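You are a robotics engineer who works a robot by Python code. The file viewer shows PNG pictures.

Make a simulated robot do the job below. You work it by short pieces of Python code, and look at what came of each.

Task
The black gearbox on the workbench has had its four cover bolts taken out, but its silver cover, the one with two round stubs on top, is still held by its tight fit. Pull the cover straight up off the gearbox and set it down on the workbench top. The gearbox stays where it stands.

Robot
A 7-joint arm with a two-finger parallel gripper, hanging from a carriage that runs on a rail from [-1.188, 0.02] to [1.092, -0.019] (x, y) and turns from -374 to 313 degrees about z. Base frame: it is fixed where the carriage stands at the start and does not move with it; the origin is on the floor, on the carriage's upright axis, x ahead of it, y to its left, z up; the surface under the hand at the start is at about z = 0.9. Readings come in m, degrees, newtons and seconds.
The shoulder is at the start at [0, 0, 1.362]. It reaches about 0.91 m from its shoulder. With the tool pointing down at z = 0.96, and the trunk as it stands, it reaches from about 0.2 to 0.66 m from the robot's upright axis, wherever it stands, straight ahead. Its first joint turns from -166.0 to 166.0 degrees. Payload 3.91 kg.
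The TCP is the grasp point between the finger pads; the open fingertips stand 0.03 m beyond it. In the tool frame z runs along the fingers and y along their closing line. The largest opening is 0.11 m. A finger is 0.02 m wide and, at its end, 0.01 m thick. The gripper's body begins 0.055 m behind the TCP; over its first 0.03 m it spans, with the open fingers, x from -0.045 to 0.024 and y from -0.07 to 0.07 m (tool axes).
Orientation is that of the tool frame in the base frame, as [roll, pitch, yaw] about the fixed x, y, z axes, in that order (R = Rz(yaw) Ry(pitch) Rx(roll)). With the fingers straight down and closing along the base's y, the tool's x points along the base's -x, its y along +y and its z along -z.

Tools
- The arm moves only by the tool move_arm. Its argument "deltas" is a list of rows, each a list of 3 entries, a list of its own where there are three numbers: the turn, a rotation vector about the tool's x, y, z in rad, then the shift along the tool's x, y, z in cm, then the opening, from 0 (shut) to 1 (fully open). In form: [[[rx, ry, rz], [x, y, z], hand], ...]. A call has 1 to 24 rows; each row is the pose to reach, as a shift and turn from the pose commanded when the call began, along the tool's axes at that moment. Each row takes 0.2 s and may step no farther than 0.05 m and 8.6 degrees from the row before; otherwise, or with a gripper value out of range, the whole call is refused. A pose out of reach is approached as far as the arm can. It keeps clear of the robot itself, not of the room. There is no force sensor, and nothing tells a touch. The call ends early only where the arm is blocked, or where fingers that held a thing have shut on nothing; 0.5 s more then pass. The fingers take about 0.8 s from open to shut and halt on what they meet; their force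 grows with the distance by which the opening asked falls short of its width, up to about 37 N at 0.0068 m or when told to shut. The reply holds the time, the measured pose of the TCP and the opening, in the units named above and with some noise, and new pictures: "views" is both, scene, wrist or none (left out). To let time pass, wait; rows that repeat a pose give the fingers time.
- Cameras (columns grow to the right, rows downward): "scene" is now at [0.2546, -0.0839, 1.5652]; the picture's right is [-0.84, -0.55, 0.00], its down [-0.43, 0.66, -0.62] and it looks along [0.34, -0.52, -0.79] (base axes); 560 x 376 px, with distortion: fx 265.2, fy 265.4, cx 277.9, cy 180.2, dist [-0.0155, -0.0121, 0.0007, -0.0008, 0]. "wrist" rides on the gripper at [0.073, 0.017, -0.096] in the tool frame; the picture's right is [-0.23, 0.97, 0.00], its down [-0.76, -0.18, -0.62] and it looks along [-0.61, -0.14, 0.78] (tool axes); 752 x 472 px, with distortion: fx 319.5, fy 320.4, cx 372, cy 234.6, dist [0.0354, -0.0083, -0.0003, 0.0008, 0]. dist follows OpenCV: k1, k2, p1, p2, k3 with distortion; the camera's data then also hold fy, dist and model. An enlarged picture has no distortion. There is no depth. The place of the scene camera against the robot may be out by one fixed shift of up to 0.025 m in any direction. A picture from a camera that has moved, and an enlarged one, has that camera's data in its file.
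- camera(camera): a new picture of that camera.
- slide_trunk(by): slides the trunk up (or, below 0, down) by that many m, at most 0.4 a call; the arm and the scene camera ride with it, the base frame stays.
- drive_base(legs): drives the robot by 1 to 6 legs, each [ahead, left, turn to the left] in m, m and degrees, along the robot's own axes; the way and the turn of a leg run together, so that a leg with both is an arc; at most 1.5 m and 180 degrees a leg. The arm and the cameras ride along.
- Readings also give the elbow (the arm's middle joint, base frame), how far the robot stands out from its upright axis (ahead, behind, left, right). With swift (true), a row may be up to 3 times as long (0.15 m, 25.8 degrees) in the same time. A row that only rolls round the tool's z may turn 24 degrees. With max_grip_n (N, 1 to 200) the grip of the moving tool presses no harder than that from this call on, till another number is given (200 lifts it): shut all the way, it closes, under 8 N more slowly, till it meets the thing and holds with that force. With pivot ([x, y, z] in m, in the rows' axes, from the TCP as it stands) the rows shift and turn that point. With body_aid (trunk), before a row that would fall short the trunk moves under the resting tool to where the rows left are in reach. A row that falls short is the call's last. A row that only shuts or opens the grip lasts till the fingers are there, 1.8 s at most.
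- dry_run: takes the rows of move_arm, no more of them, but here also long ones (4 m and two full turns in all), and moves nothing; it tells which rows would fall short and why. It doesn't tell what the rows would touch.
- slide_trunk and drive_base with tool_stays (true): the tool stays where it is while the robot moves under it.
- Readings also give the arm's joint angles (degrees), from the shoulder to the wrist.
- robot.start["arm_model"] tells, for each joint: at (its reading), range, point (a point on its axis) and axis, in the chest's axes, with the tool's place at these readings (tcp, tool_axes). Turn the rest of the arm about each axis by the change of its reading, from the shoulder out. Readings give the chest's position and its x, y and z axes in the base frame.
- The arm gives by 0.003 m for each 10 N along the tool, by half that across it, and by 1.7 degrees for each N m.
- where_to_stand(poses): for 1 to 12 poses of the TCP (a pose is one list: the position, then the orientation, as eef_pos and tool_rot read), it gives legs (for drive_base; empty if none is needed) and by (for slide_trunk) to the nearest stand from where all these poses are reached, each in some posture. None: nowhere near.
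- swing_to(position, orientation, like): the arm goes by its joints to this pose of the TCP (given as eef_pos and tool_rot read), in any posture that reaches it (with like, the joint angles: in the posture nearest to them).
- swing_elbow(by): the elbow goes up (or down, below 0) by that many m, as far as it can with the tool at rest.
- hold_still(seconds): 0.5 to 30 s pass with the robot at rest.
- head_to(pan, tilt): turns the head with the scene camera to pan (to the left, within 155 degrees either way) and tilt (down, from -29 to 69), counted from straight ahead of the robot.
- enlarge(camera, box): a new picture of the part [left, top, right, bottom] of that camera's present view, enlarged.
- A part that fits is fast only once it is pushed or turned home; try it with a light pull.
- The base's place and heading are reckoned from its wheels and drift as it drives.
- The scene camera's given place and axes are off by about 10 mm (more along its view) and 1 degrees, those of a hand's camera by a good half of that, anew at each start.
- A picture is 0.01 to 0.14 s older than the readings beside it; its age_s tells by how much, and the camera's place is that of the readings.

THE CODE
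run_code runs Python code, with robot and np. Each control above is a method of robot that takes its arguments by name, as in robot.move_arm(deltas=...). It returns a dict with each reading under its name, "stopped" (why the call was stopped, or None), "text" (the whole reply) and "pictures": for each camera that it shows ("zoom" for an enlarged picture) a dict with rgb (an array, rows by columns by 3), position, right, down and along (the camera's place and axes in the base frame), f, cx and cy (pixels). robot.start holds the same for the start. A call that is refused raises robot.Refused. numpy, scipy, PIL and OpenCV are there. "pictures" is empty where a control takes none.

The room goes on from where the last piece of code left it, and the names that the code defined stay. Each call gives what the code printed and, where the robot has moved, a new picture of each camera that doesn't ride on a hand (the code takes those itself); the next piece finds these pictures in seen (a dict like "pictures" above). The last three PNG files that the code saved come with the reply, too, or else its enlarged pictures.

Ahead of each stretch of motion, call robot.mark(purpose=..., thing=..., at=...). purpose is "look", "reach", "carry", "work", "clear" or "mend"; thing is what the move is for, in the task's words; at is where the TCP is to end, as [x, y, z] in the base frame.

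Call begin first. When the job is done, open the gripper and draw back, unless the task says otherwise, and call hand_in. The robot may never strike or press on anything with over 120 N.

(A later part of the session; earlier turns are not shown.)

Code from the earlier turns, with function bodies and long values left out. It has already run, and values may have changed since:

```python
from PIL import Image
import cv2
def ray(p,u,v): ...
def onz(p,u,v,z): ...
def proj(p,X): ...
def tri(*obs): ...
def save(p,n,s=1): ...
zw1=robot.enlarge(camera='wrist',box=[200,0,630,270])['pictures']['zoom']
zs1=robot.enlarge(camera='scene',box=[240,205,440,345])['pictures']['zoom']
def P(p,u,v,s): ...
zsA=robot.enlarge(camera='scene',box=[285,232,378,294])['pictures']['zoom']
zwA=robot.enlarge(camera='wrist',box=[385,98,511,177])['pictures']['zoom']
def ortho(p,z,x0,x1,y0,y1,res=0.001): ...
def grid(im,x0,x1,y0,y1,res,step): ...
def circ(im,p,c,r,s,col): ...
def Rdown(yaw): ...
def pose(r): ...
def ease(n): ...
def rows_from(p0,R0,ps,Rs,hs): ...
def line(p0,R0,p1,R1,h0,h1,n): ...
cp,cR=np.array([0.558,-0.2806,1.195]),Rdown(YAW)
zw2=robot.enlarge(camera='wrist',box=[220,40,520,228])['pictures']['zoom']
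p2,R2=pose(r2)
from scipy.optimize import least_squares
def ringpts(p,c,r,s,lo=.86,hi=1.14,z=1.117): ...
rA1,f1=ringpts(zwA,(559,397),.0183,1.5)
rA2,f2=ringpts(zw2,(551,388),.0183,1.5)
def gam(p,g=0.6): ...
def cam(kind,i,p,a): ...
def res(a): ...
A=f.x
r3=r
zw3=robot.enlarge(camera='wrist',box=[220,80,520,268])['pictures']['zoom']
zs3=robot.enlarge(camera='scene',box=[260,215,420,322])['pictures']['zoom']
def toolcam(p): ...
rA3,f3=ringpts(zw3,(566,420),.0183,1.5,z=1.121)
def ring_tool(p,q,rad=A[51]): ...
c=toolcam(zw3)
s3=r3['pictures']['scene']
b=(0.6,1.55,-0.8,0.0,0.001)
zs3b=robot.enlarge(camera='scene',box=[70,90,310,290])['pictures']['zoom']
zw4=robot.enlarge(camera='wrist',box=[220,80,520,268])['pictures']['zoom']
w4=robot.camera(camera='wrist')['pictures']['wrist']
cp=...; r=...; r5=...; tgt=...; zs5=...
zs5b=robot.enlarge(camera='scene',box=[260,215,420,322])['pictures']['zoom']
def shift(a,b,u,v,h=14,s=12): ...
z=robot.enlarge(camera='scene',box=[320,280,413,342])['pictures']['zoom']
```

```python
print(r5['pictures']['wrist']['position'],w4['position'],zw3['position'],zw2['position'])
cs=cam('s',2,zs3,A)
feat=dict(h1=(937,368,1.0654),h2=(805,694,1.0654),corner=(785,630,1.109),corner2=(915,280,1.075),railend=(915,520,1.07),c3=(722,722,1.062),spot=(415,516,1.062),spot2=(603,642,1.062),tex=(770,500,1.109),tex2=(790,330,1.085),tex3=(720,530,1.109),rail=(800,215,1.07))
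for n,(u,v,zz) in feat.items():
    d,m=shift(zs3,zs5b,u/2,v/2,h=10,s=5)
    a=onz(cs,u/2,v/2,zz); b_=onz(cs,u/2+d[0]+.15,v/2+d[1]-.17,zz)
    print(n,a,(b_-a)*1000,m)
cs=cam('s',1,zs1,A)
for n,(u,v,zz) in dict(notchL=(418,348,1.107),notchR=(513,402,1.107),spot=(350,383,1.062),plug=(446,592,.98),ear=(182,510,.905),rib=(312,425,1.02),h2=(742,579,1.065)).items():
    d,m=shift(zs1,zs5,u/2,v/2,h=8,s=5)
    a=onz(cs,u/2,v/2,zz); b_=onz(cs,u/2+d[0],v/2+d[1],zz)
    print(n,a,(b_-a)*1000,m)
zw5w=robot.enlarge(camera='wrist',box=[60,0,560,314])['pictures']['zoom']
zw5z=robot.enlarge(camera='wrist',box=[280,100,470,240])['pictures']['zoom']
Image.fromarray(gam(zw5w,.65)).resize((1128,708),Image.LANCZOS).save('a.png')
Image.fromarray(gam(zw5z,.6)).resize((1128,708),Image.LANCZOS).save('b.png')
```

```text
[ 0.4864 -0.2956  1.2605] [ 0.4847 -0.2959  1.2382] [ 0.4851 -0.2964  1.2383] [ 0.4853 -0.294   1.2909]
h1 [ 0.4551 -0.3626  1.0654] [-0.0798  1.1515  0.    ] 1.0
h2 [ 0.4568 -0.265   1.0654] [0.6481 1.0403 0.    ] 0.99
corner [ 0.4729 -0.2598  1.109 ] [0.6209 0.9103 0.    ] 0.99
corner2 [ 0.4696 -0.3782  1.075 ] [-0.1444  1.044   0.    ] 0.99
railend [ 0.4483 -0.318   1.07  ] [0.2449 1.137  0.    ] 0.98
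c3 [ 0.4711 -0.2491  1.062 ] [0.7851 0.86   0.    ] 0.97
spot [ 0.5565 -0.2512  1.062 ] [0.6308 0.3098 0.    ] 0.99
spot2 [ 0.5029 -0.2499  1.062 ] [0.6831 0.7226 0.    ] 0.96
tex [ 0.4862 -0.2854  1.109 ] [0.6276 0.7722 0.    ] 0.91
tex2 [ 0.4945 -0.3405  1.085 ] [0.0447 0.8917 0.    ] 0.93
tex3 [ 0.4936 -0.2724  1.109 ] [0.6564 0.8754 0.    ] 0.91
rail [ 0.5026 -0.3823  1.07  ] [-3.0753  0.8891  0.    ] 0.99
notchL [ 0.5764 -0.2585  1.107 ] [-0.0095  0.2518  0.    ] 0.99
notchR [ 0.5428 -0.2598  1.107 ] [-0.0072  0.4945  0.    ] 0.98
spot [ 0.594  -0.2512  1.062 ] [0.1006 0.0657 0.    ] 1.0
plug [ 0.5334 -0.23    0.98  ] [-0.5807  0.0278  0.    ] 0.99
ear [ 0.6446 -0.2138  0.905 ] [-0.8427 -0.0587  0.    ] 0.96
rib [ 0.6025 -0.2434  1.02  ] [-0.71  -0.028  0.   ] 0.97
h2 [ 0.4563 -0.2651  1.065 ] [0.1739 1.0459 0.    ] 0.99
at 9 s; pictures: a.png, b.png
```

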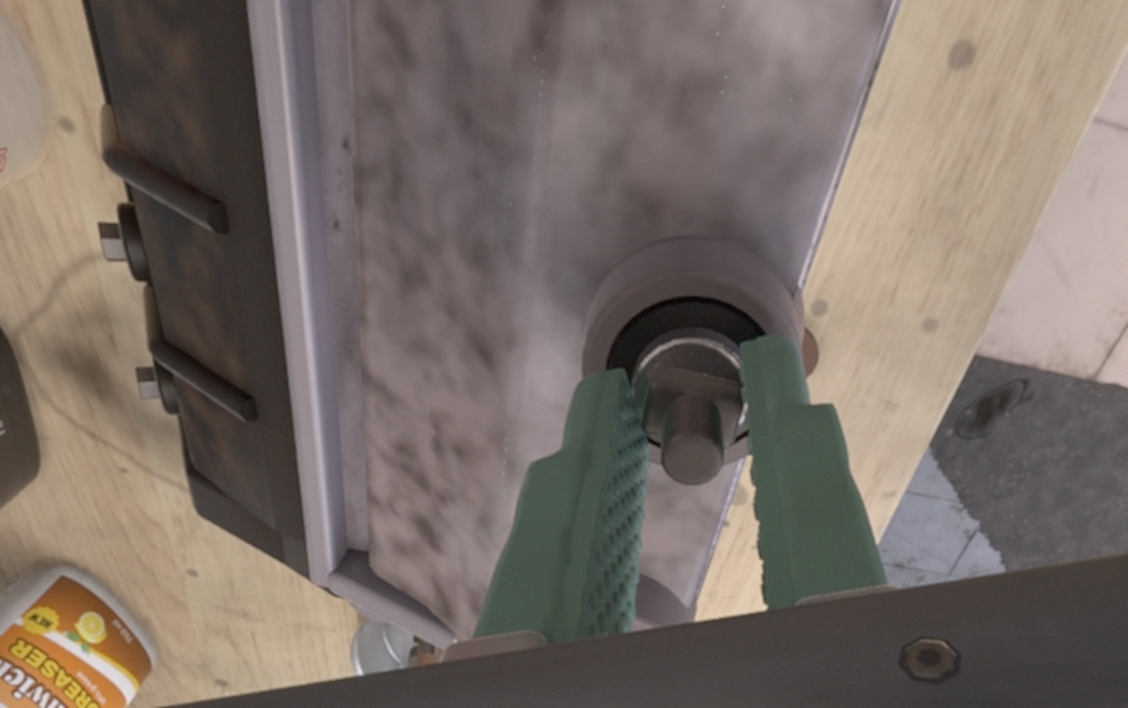

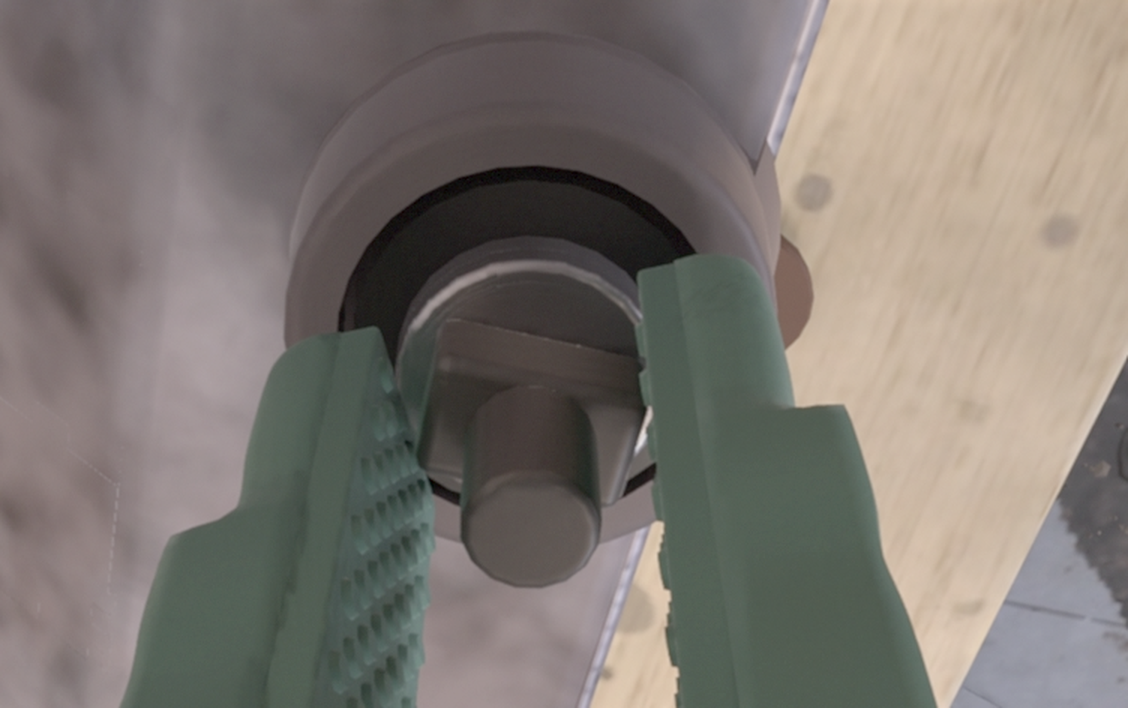

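```python
pin=onz(*P(toolcam(zw5z),530,533,1.5),0.0078); print('pin in tool',pin, 'before',onz(*P(toolcam(zw3),567,612,1.5),-0.0144))
cp,cR=pose(r5)
tgt=cp+cR.apply([np.clip(pin[0],-.002,.002),np.clip(pin[1],-.002,.002),0]); tgt[2]=cp[2]-0.0245
robot.mark(purpose='mend',thing='silver cover',at=tgt.tolist())
r=robot.move_arm(deltas=[[[0,0,0],[0,0,0],.56]]+line(cp,cR,tgt,cR,.56,.56,4),views='both'); cp=tgt
print(r['text']); r6=r
zw6=robot.enlarge(camera='wrist',box=[220,80,520,268])['pictures']['zoom']
zs6=robot.enlarge(camera='scene',box=[260,215,420,322])['pictures']['zoom']
def covershift(a,b):
    for n,(u,v) in dict(h1=(937,368),h2=(805,694),corner=(785,630),corner2=(915,280),spot=(415,516),plug=(415,715),knot=(106,693)).items():
        print(n,*shift(a,b,u/2,v/2,h=11,s=20),end='; ')
    print()
covershift(zs3,zs6)
rA6,f6=ringpts(zw6,(566,425),.0183,1.5,z=1.121); print(ring_tool(zw6,rA6))
Image.fromarray(gam(zw6,.75)).resize((1128,708),Image.LANCZOS).save('a.png')
```

```text
pin in tool [0.0004 0.0002 0.0078] before [-0.001   0.0009 -0.0144]
time: 11.0
eef_pos: [0.5575, -0.2798, 1.1402]
tool_rot: [179.6, 0.1, -154.8]
opening: 0.0623
joint angles: [-15.7, 85.1, 90.2, 125.3, -86.2, -92.9, -134.6]
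elbow: [0.6398, 0.0567, 1.3304]
joints allow a turn about the tool's z of: [300.0, -40.0]
trunk travel left (down, up): [-0.285, 0.295]
robot x, y, heading: [0.287, -0.0032, 0.0]
stands out: [0.419, 0.094, 0.124, 0.338]
chest position: [0.2887, -0.0041, 1.3623]
chest axes: [[1.0, 0.0028, 0.0], [-0.0028, 1.0, 0.0], [0.0, 0.0, 1.0]]
head pan, tilt: [-57.0, 51.8]
h1 [-0.5   1.83] 1.0; h2 [-2.    1.17] 0.99; corner [-2.  1.] 0.99; corner2 [-0.33  1.67] 0.99; spot [-1.5  -0.17] 0.99; plug [0. 0.] 1.0; knot [0. 0.] 1.0; 
40 [ 0.555  -0.2828  0.0181] 18.10945455022708 4.801403650857197e-05 h 0.11499999999999999
[0.0007 0.0003 0.0141]
at 11 s; pictures: scene, a.png
```

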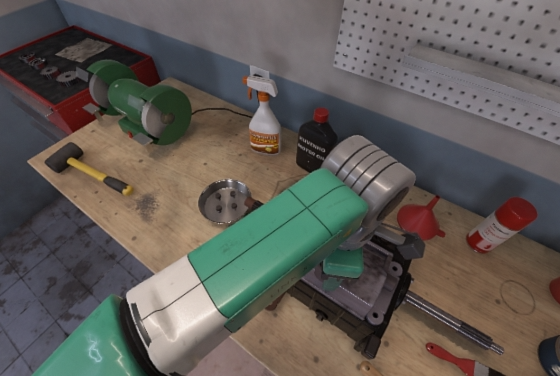

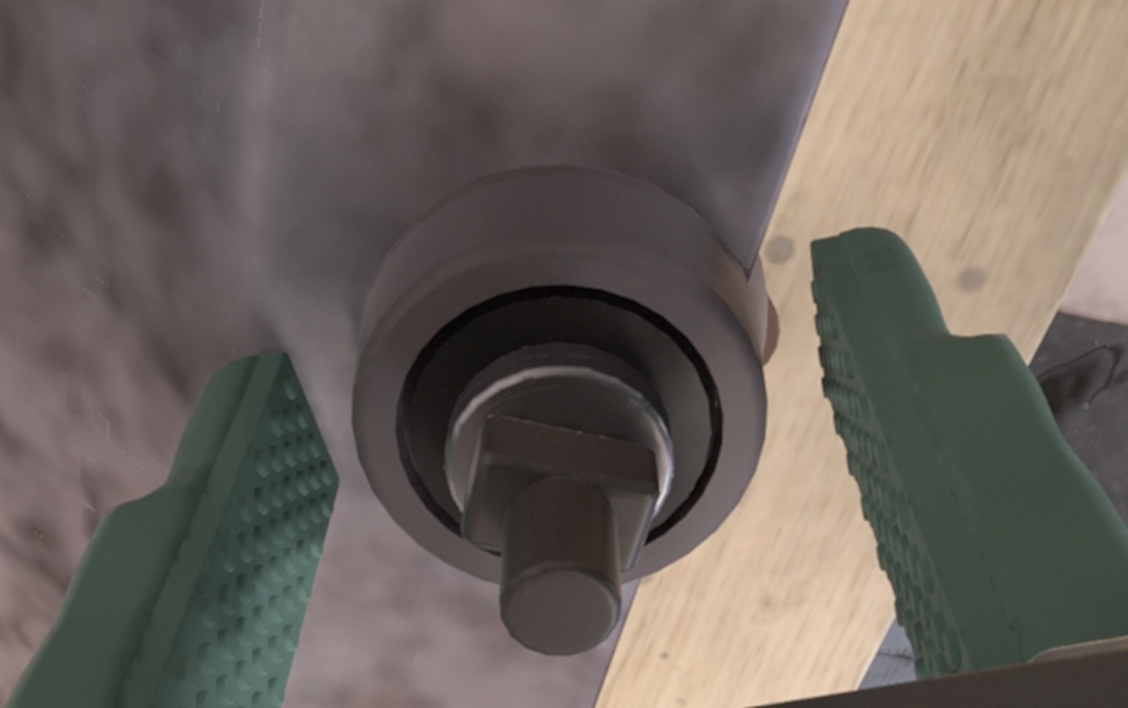

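```python
tgt=cp+[0,0,0.009]
robot.mark(purpose='work',thing='silver cover',at=tgt.tolist())
r=robot.move_arm(deltas=[[[0,0,0],[0,0,0],0]]*2+rows_from(cp,cR,[cp+[0,0,k/1000] for k in(1.5,4,7,9)],[cR]*4,[0]*4),max_grip_n=200,views='both'); cp=tgt
print(r['text']); r7=r
zw7=robot.enlarge(camera='wrist',box=[220,80,520,268])['pictures']['zoom']
zs7=robot.enlarge(camera='scene',box=[260,215,420,322])['pictures']['zoom']
covershift(zs6,zs7)
Image.fromarray(np.vstack([gam(zw6,.75),gam(zw7,.75)])).save('a.png')
Image.fromarray(np.vstack([gam(r6['pictures']['wrist'],.75),gam(r7['pictures']['wrist'],.75)])).save('b.png')
Image.fromarray(gam(zs7,.7)).resize((1120,750),Image.LANCZOS).save('c.png')
rA7,f7=ringpts(zw7,(562,415),.0183,1.5,z=zw7['position'][2]-.117); print(ring_tool(zw7,rA7))
```

```text
time: 12.7
eef_pos: [0.5596, -0.2797, 1.1433]
tool_rot: [-179.9, 0.0, -154.8]
opening: 0.0484
joint angles: [-15.8, 85.2, 89.6, 125.5, -86.3, -93.1, -134.8]
elbow: [0.6376, 0.0558, 1.3336]
joints allow a turn about the tool's z of: [300.0, -40.0]
trunk travel left (down, up): [-0.285, 0.295]
robot x, y, heading: [0.287, -0.0032, 0.0]
stands out: [0.418, 0.094, 0.126, 0.337]
chest position: [0.2883, -0.0037, 1.3622]
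chest axes: [[1.0, 0.0028, -0.0003], [-0.0028, 1.0, 0.0004], [0.0003, -0.0004, 1.0]]
head pan, tilt: [-57.0, 51.9]
h1 [ 0.   -0.33] 1.0; h2 [ 0.   -0.17] 1.0; corner [ 0.   -0.17] 0.99; corner2 [ 0.   -0.17] 1.0; spot [ 0.   -0.17] 0.99; plug [-0.17 -0.17] 1.0; knot [-0.17 -0.17] 1.0; 
55 [ 0.5548 -0.2823  0.018 ] 17.994361364756205 4.859361000380139e-05 h 0.11699999999999999
[0.0006 0.0003 0.017 ]
at 13 s; pictures: scene, a.png, b.png, c.png
```

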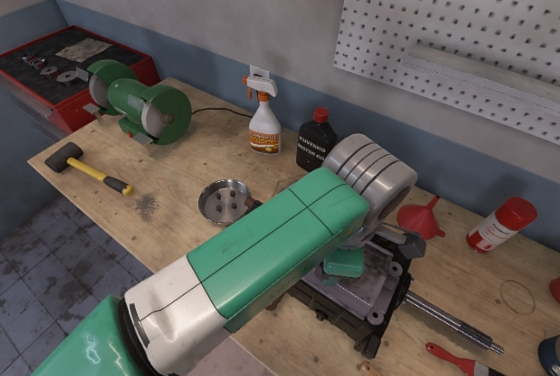

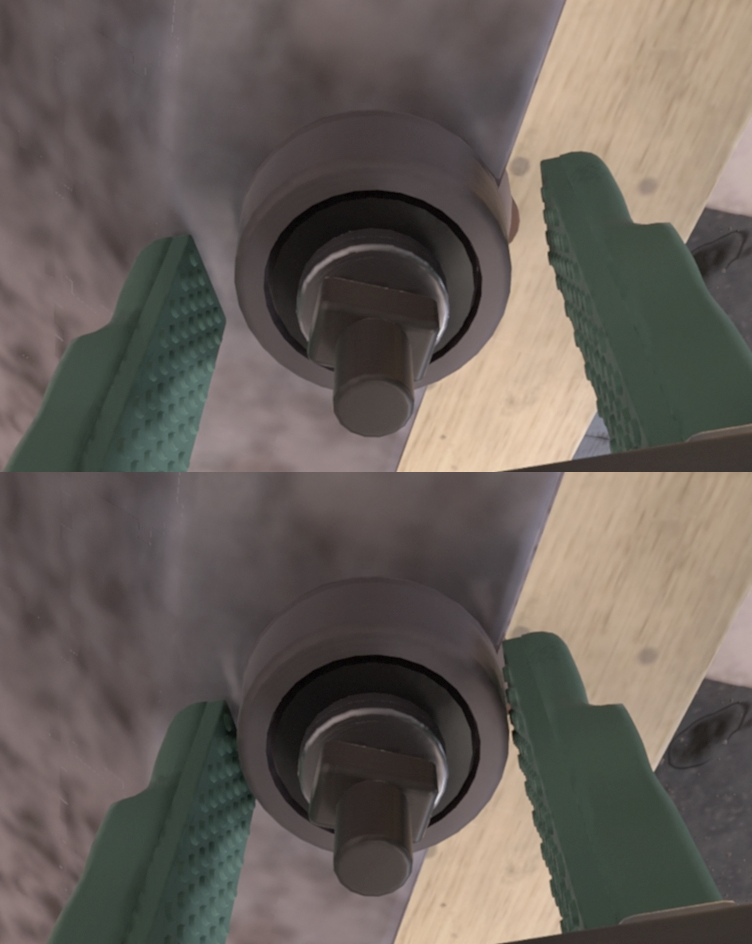

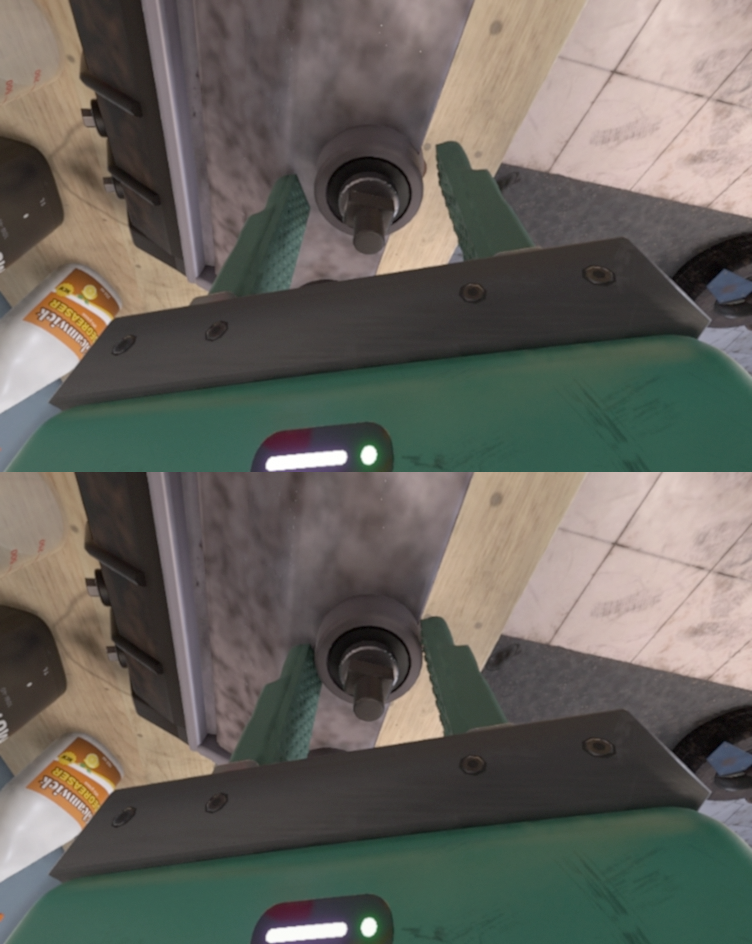

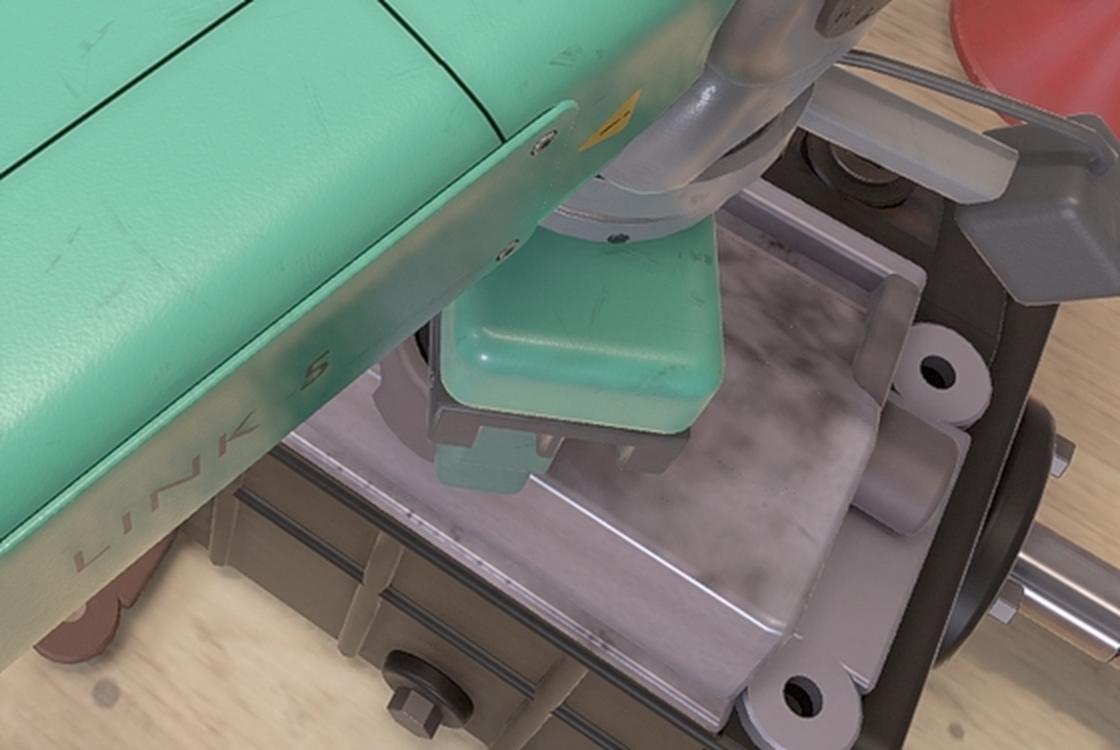

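```python
r=robot.hold_still(seconds=1.0); print(r['text']); r8=r
zw8=robot.enlarge(camera='wrist',box=[220,80,520,268])['pictures']['zoom']
zs8=robot.enlarge(camera='scene',box=[260,215,420,322])['pictures']['zoom']
covershift(zs7,zs8)
def wshift(a,b):
    for n,(u,v) in dict(pin=(373,418),rect=(328,275),collar=(380,240),notch=(498,178),knot=(648,183)).items():
        print(n,*shift(a,b,u,v,h=16,s=20),end='; ')
    print()
wshift(zw6,zw7);wshift(zw7,zw8);wshift(zw3,zw4)
print(zw6['position'],zw7['position'],zw8['position'])
```

```text
time: 13.7
eef_pos: [0.5597, -0.2799, 1.1438]
tool_rot: [179.8, -0.1, -154.7]
opening: 0.0484
joint angles: [-15.7, 85.3, 89.6, 125.4, -86.5, -93.2, -134.8]
elbow: [0.6386, 0.0532, 1.3324]
trunk travel left (down, up): [-0.285, 0.295]
robot x, y, heading: [0.287, -0.0032, 0.0]
stands out: [0.419, 0.094, 0.125, 0.337]
chest position: [0.2885, -0.0039, 1.3622]
chest axes: [[1.0, 0.0028, -0.0002], [-0.0028, 1.0, 0.0002], [0.0002, -0.0002, 1.0]]
head pan, tilt: [-57.0, 51.8]
h1 [-0.17 -0.33] 1.0; h2 [-0.17 -0.5 ] 1.0; corner [-0.33 -0.5 ] 0.98; corner2 [-0.17 -0.33] 0.99; spot [ 0.   -0.33] 0.99; plug [-0.17 -0.5 ] 0.99; knot [ 0.   -0.33] 1.0; 
pin [ -0.17 -12.67] 0.83; rect [ 1.17 -8.67] 0.99; collar [ 0. -8.] 0.99; notch [ -1.17 -20.  ] 0.71; knot [ 0.   -2.33] 1.0; 
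pin [-0.67 -2.83] 1.0; rect [-0.33 -2.17] 0.99; collar [-1.5  -2.17] 0.99; notch [-1.  0.] 0.98; knot [-1.33 -0.83] 1.0; 
pin [-3.5   1.83] 0.94; rect [-3.    1.33] 0.99; collar [-3.33  1.83] 0.99; notch [-9.67 20.  ] 0.77; knot [-0.17  0.17] 1.0; 
[ 0.4854 -0.2968  1.236 ] [ 0.4852 -0.2958  1.2406] [ 0.4862 -0.2965  1.2397]
at 14 s; pictures: scene, 051_zoom.png, 052_zoom.png
```

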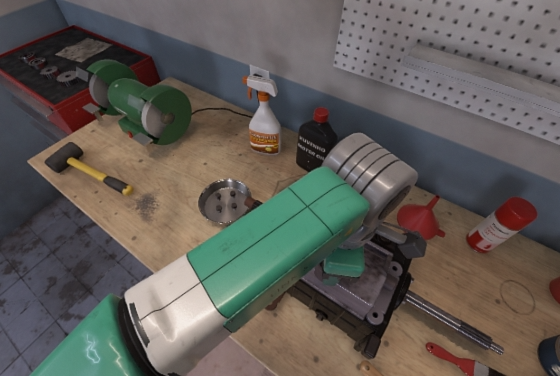

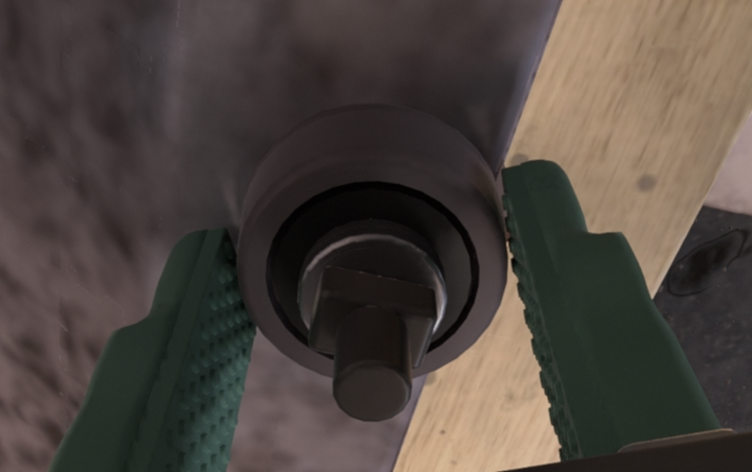

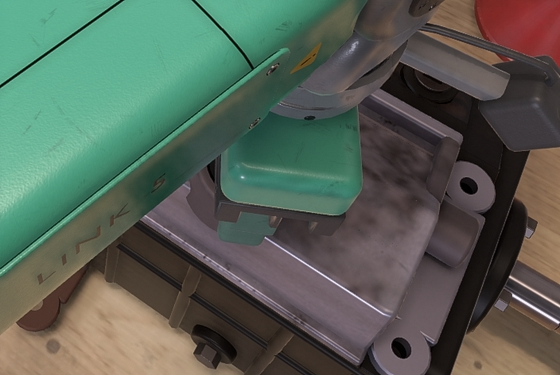

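```python
tgt=cp+[0,0,0.005]
robot.mark(purpose='work',thing='silver cover',at=tgt.tolist())
r=robot.move_arm(deltas=rows_from(cp,cR,[cp+[0,0,k/1000] for k in(2.5,5)],[cR]*2,[0]*2),views='both'); cp=tgt
print(r['text'],cp); r9=r
zw9=robot.enlarge(camera='wrist',box=[220,80,520,268])['pictures']['zoom']
zs9=robot.enlarge(camera='scene',box=[260,215,420,322])['pictures']['zoom']
covershift(zs8,zs9); wshift(zw8,zw9); print(zw9['position'])
Image.fromarray(np.vstack([gam(zw8,.75),gam(zw9,.75)])).save('a.png')
Image.fromarray(gam(zs9,.7)).resize((1120,750),Image.LANCZOS).save('c.png')
```

```text
time: 14.8
eef_pos: [0.5598, -0.2809, 1.1522]
tool_rot: [179.5, -0.1, -154.5]
opening: 0.0462
joint angles: [-15.5, 85.7, 88.6, 125.3, -87.7, -93.9, -134.9]
elbow: [0.6414, 0.0552, 1.3387]
joints allow a turn about the tool's z of: [300.0, -40.0]
trunk travel left (down, up): [-0.285, 0.295]
robot x, y, heading: [0.287, -0.0032, 0.0]
stands out: [0.419, 0.094, 0.125, 0.338]
chest position: [0.2885, -0.004, 1.3623]
chest axes: [[1.0, 0.0028, -0.0001], [-0.0028, 1.0, 0.0001], [0.0001, -0.0001, 1.0]]
head pan, tilt: [-57.0, 51.8] [ 0.5577 -0.2801  1.1532]
h1 [0.   0.17] 1.0; h2 [0.   0.17] 1.0; corner [-0.17  0.17] 0.99; corner2 [0.   0.17] 1.0; spot [0.   0.17] 1.0; plug [0.   0.17] 1.0; knot [0.   0.17] 1.0; 
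pin [-20.  -6.] 0.77; rect [  2.17 -20.  ] 0.98; collar [  1.83 -20.  ] 0.96; notch [-3.    0.33] 0.75; knot [-6.67 -5.33] 0.99; 
[ 0.485  -0.2977  1.2471]
at 15 s; pictures: scene, a.png, c.png
```

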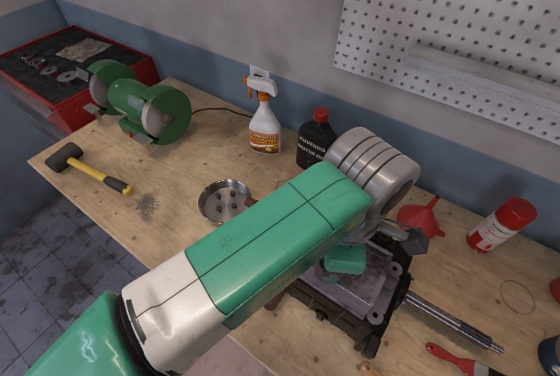

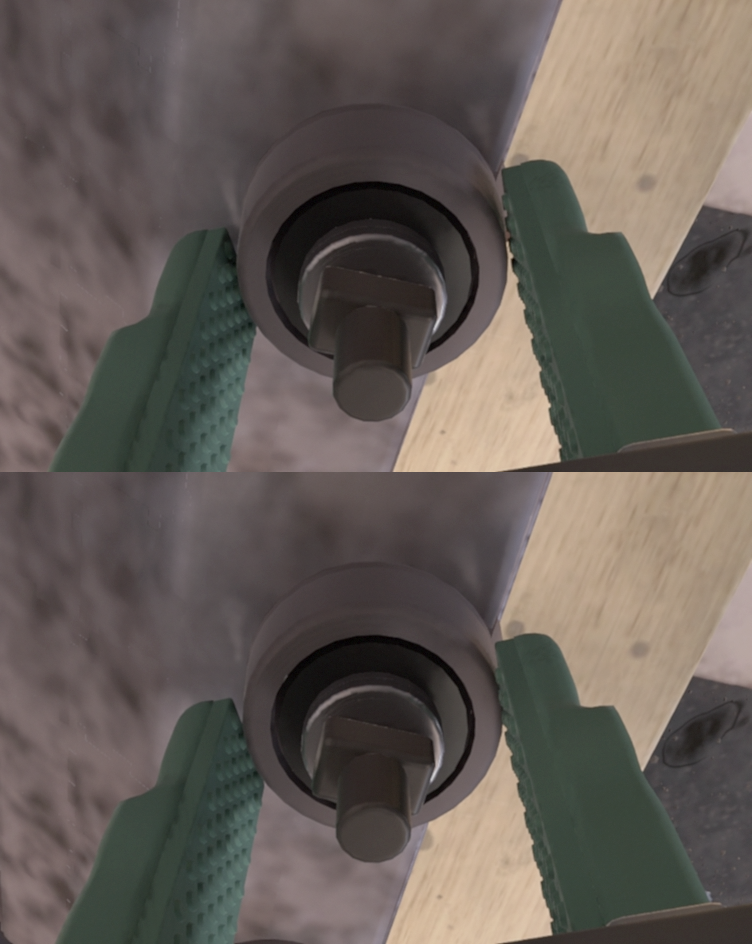

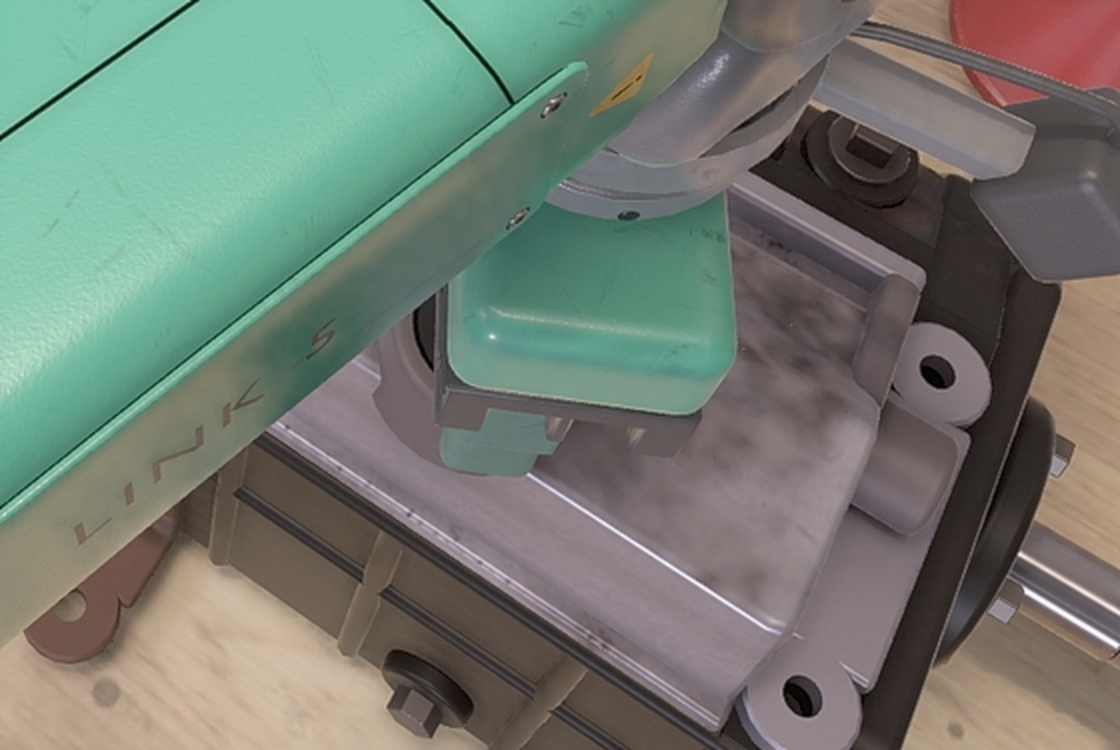

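```python
cw=cam('w',1,zwA,A); cs=cam('s',1,zsA,A)
for n,a,b_ in [('collar top',(572,428),(555,346)),('rect top +y-x',(689,398),(569,392)),('rect bot +y-x',(668,364),(563,414)),('rect top +y+x',(692,505),(501,350)),('pin',(623,545),(583,278))]:
    print(n,tri(P(cw,*a,1.5),P(cs,*b_,2)))
for uv in[(689,398),(692,505),(485,432),(497,543)]: print(onz(*P(cw,*uv,1.5),1.141))
for uv in[(560,552),(687,538),(620,489),(622,602)]: print('pin',onz(*P(cw,*uv,1.5),1.1562))
c1=cam('w',1,zw1,A)
print(onz(*P(c1,280,110,1.5),1.075),onz(*P(c1,428,630,1.5),1.075),onz(*P(c1,472,634,1.5),1.0654))
rA9,_=ringpts(zw9,(560,390),.0183,1.5,z=zw9['position'][2]-.127); rt=ring_tool(zw9,rA9); print(rt)
for rr_,zz,q in[(r3,zw3,rA3),(r6,zw6,rA6),(r7,zw7,rA7),(r9,zw9,rA9)]:
    p,R=pose(rr_); print(p+R.apply(ring_tool(zz,q)), zz['position']+R.apply(ring_tool(zz,q)-[.073,.017,-.096]))
```

```text
collar top (array([ 0.5593, -0.2795,  1.1328]), [0.00015952611708176036, 0.00015952611708177893])
rect top +y-x (array([ 0.5544, -0.2706,  1.142 ]), [0.000262266837868723, 0.0002622668378688399])
rect bot +y-x (array([ 0.5541, -0.2707,  1.1345]), [8.746789834197346e-05, 8.746789834202723e-05])
rect top +y+x (array([ 0.5647, -0.2708,  1.1421]), [0.00022290660373885747, 0.00022290660373870146])
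pin (array([ 0.5595, -0.2794,  1.1566]), [4.491753900123893e-05, 4.4917539001039714e-05])
[ 0.5547 -0.2702  1.141 ]
[ 0.5651 -0.2704  1.141 ]
[ 0.5539 -0.2883  1.141 ]
[ 0.5649 -0.2882  1.141 ]
pin [ 0.5592 -0.2848  1.1562]
pin [ 0.5602 -0.274   1.1562]
pin [ 0.5544 -0.2793  1.1562]
pin [ 0.5651 -0.2798  1.1562]
[ 0.4693 -0.3818  1.075 ] [ 0.6896 -0.3868  1.075 ] [ 0.7046 -0.3683  1.0654]
57 [ 0.5552 -0.2831  0.0183] 18.252633875441017 4.3175442443944714e-05 h 0.127
[0.0005 0.0001 0.025 ]
[ 0.5584 -0.2813  1.1266] [ 0.5582 -0.2798  1.1263]
[ 0.5567 -0.2798  1.1261] [ 0.5577 -0.2804  1.1259]
[ 0.5589 -0.2798  1.1263] [ 0.5579 -0.2803  1.1276]
[ 0.5592 -0.2809  1.1272] [ 0.5571 -0.2809  1.1258]
at 15 s; pictures: none, as the robot has not moved
```

```python
p9,R9=pose(r9)
YAW=-91.7
# the commanded pose is about 1 mm from the measured one in x; keep the shaft (0.5 mm along tool x) centred
tgt=np.array([0.5580,-0.2803,1.1652])
Rm=Rdown(25.2)
ps=[cp,cp+(tgt-cp)*.55,tgt]; Rs=[cR,Rdown(21),Rdown(13)]; hs=[.5,.5,.5]
for y,h in zip([-4,-26,-48,-69,-85,YAW],[.5]*6):
    ps.append(tgt);Rs.append(Rdown(y));hs.append(h)
hs[-4:]=[.45,.4,.35,.3]
rows=rows_from(cp,cR,ps,Rs,hs)
print(robot.dry_run(deltas=rows)['text'])
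robot.mark(purpose='mend',thing='silver cover',at=tgt.tolist())
r=robot.move_arm(deltas=rows,views='both'); cp=tgt; cR=Rdown(YAW)
print(r['text']); r10=r
zw10=robot.enlarge(camera='wrist',box=[220,80,520,268])['pictures']['zoom']
zs10=robot.enlarge(camera='scene',box=[260,215,420,322])['pictures']['zoom']
covershift(zs9,zs10)
Image.fromarray(gam(zw10,.7)).resize((1128,708),Image.LANCZOS).save('a.png')
Image.fromarray(gam(r10['pictures']['wrist'],.8)).resize((1128,708),Image.LANCZOS).save('b.png')
```

```text
every row is in reach
time: 17.3
eef_pos: [0.5598, -0.28, 1.1668]
tool_rot: [-179.7, 0.1, 88.2]
opening: 0.0332
joint angles: [-15.6, 87.9, 86.8, 125.4, -90.4, -93.7, -17.8]
elbow: [0.6386, 0.0546, 1.3472]
joints allow a turn about the tool's z of: [190.0, -150.0]
trunk travel left (down, up): [-0.285, 0.295]
robot x, y, heading: [0.287, -0.0032, 0.0]
stands out: [0.417, 0.094, 0.127, 0.326]
chest position: [0.2874, -0.0044, 1.3584]
chest axes: [[1.0, 0.0028, 0.0], [-0.0028, 1.0, 0.0], [0.0, 0.0, 1.0]]
head pan, tilt: [-57.0, 51.8]
h1 [ 3.   -2.33] 0.99; h2 [ 2.67 -1.5 ] 0.99; corner [ 2.83 -1.67] 0.99; corner2 [ 2.83 -2.67] 0.99; spot [ 1.17 -2.  ] 0.99; plug [ 1. -1.] 0.99; knot [ 0.17 -1.  ] 1.0;
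at 17 s; pictures: scene, a.png, b.png
```

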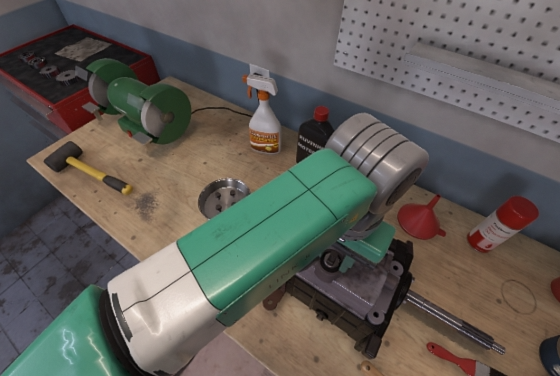

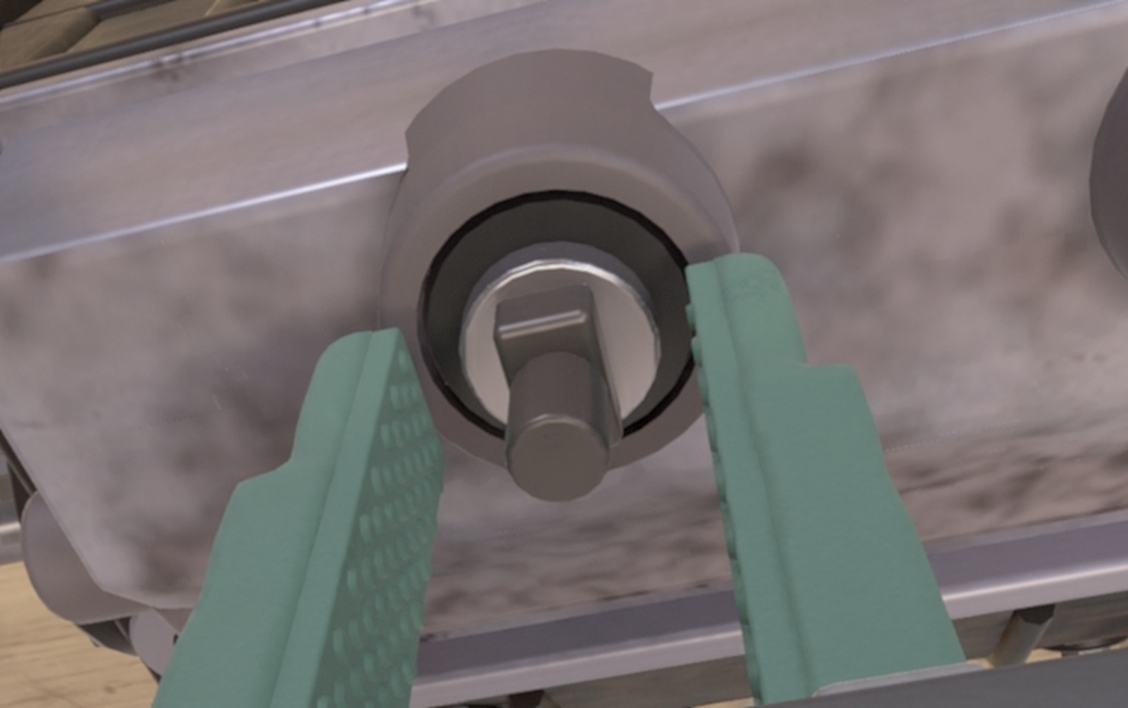

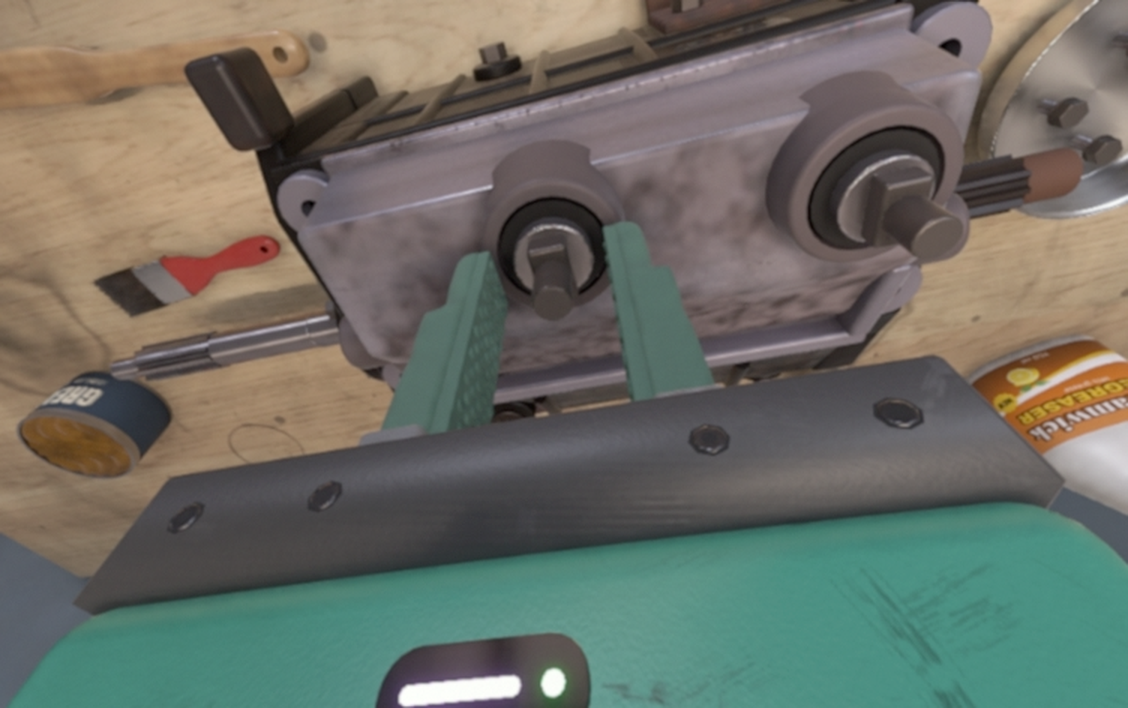

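```python
rA10,_=ringpts(zw10,(558,312),.0183,1.5,z=zw10['position'][2]-.141); rt=ring_tool(zw10,rA10); print(rt)
c=toolcam(zw10)
print('pin',onz(*P(c,557,459,1.5),rt[2]-.0305))
a=onz(*P(c,0,261,1.5),rt[2]+.017);b_=onz(*P(c,1100,6,1.5),rt[2]+.017); print(a,b_,np.degrees(np.arctan2((b_-a)[0],(b_-a)[1])))
print(onz(*P(c,497,331,1.5),rt[2]-.016),onz(*P(c,586,314,1.5),rt[2]-.016),onz(*P(c,618,440,1.5),rt[2]-.016))
```

```text
33 [ 0.5568 -0.2776  0.0183] 18.306957818308984 8.678104460901011e-05 h 0.14100000000000001
[0.0013 0.0003 0.0391]
pin [0.0014 0.0003 0.0086]
[ 0.02   -0.0749  0.0561] [0.0204 0.0717 0.0561] 0.16476157243062448
[ 0.0106 -0.0047  0.0231] [0.0104 0.0056 0.0231] [-0.0067  0.0058  0.0231]
at 17 s; pictures: none, as the robot has not moved
```

```python
g=cp+cR.apply([0.001,0.0003,0.0012])
tgt=g+[0,0,0.010]
robot.mark(purpose='work',thing='silver cover',at=tgt.tolist())
ps=[g,g,g,g]+[g+[0,0,k/1000] for k in(2,5,8,10)]
r=robot.move_arm(deltas=rows_from(cp,cR,ps,[cR]*8,[.16]+[0]*7),views='both'); cp=tgt
print(r['text'],cp); r11=r
zw11=robot.enlarge(camera='wrist',box=[220,80,520,268])['pictures']['zoom']
zs11=robot.enlarge(camera='scene',box=[260,215,420,322])['pictures']['zoom']
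covershift(zs10,zs11)
def wshift(a,b):
    for n,(u,v) in dict(pin=(371,320),rect=(360,212),notchL=(271,110),notchR=(436,68),spot=(113,46),railend=(25,340)).items():
        print(n,*shift(a,b,u,v,h=16,s=20),end='; ')
    print()
wshift(zw10,zw11)
Image.fromarray(np.vstack([np.hstack([gam(r10['pictures']['wrist'],.8),gam(r['pictures']['wrist'],.8)]),np.hstack([gam(zw10,.8),gam(zw11,.8)])])).save('a.png')
Image.fromarray(gam(zs11,.7)).resize((1120,750),Image.LANCZOS).save('c.png')
```

```text
time: 19.3
eef_pos: [0.56, -0.2798, 1.1667]
tool_rot: [-179.8, 0.1, 88.5]
opening: 0.0119
joint angles: [-15.7, 87.9, 86.7, 125.5, -90.3, -93.8, -18.1]
elbow: [0.6398, 0.0556, 1.3485]
joints allow a turn about the tool's z of: [190.0, -150.0]
trunk travel left (down, up): [-0.281, 0.299]
robot x, y, heading: [0.2871, -0.0032, 0.0]
stands out: [0.417, 0.094, 0.127, 0.326]
chest position: [0.2873, -0.0044, 1.3579]
chest axes: [[1.0, 0.0029, -0.0003], [-0.0029, 1.0, 0.0], [0.0003, 0.0, 1.0]]
head pan, tilt: [-57.0, 51.8] [ 0.5583 -0.2793  1.174 ]
h1 [ 0.17 -0.33] 1.0; h2 [ 0.   -0.33] 1.0; corner [ 0.17 -0.33] 0.99; corner2 [ 0.17 -0.5 ] 1.0; spot [-0.17 -0.5 ] 0.99; plug [-0.17 -0.33] 1.0; knot [-0.17 -0.33] 1.0; 
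pin [-1.67  1.5 ] 0.98; rect [3.17 0.83] 1.0; notchL [-0.83  1.  ] 1.0; notchR [-0.67  1.83] 1.0; spot [-1.17  0.17] 1.0; railend [-2.33 -0.17] 1.0;
at 19 s; pictures: scene, a.png, c.png
```

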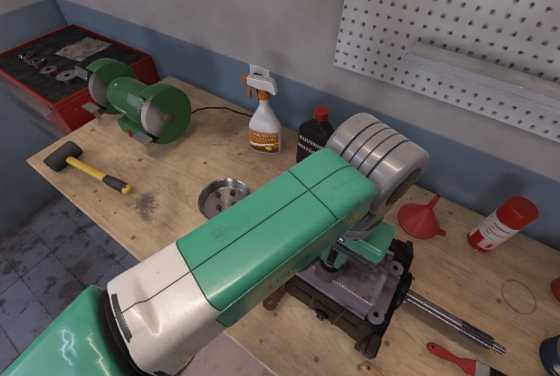

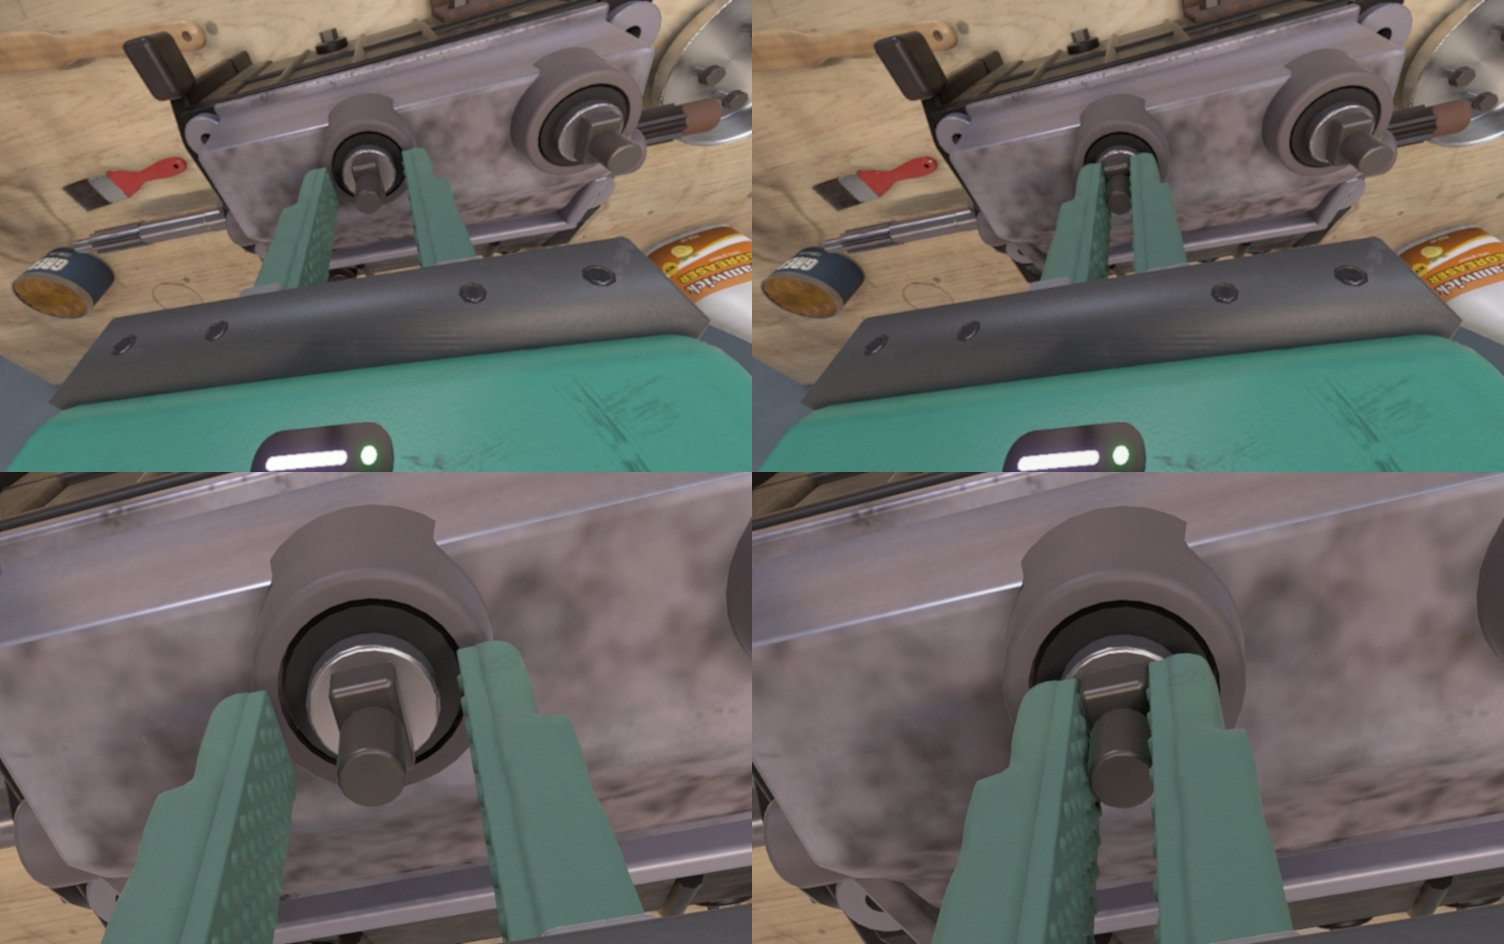

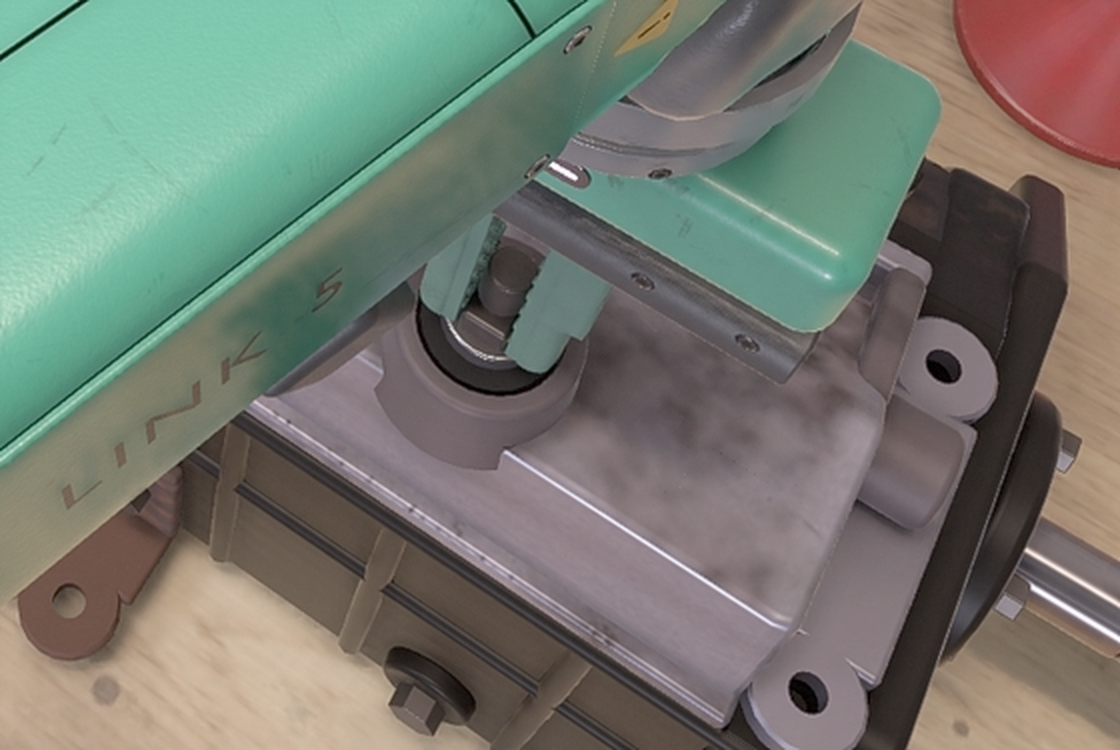

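```python
def look(prev):
    d=dict(w=robot.camera(camera='wrist')['pictures']['wrist'],zw=robot.enlarge(camera='wrist',box=[220,80,520,268])['pictures']['zoom'],zs=robot.enlarge(camera='scene',box=[260,215,420,322])['pictures']['zoom'])
    covershift(prev['zs'],d['zs']); wshift(prev['zw'],d['zw'])
    Image.fromarray(np.vstack([np.hstack([gam(prev['w'],.8),gam(d['w'],.8)]),np.hstack([gam(prev['zw'],.8),gam(d['zw'],.8)])])).save('a.png')
    Image.fromarray(gam(d['zs'],.7)).resize((1120,750),Image.LANCZOS).save('c.png')
    return d
L11=dict(w=r11['pictures']['wrist'],zw=zw11,zs=zs11)
tgt=cp+[0,0,0.007]
robot.mark(purpose='work',thing='silver cover',at=tgt.tolist())
r=robot.move_arm(deltas=rows_from(cp,cR,[cp+[0,0,k/1000] for k in(2.5,5,7)],[cR]*3,[0]*3)); cp=tgt
print(r['text'],cp); r12=r
L12=look(L11)
```

```text
time: 21.1
eef_pos: [0.5602, -0.2793, 1.181]
tool_rot: [-179.6, -0.1, 88.4]
opening: 0.0119
joint angles: [-15.5, 88.8, 84.6, 125.0, -92.5, -95.1, -17.8]
elbow: [0.6403, 0.0547, 1.3557]
joints allow a turn about the tool's z of: [190.0, -150.0]
trunk travel left (down, up): [-0.281, 0.299]
robot x, y, heading: [0.287, -0.0032, 0.0]
stands out: [0.416, 0.094, 0.128, 0.325]
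chest position: [0.287, -0.0039, 1.3583]
chest axes: [[1.0, 0.0028, -0.0004], [-0.0028, 1.0, 0.0005], [0.0004, -0.0005, 1.0]]
head pan, tilt: [-57.0, 51.8] [ 0.5583 -0.2793  1.181 ]
h1 [7.17 2.17] 0.99; h2 [9.83 3.33] 0.96; corner [10.33 -4.33] 0.91; corner2 [6.17 0.83] 0.97; spot [1.17 0.17] 0.95; plug [-0.33 -1.17] 1.0; knot [-0.17 -1.17] 1.0; 
pin [-0.67  1.33] 0.8; rect [-3.33  1.  ] 0.99; notchL [-6.67 -8.  ] 0.99; notchR [-5.33 -9.67] 0.99; spot [-17.17 -16.83] 0.77; railend [11.33 20.  ] 0.72;
at 21 s; pictures: scene, a.png, c.png
```

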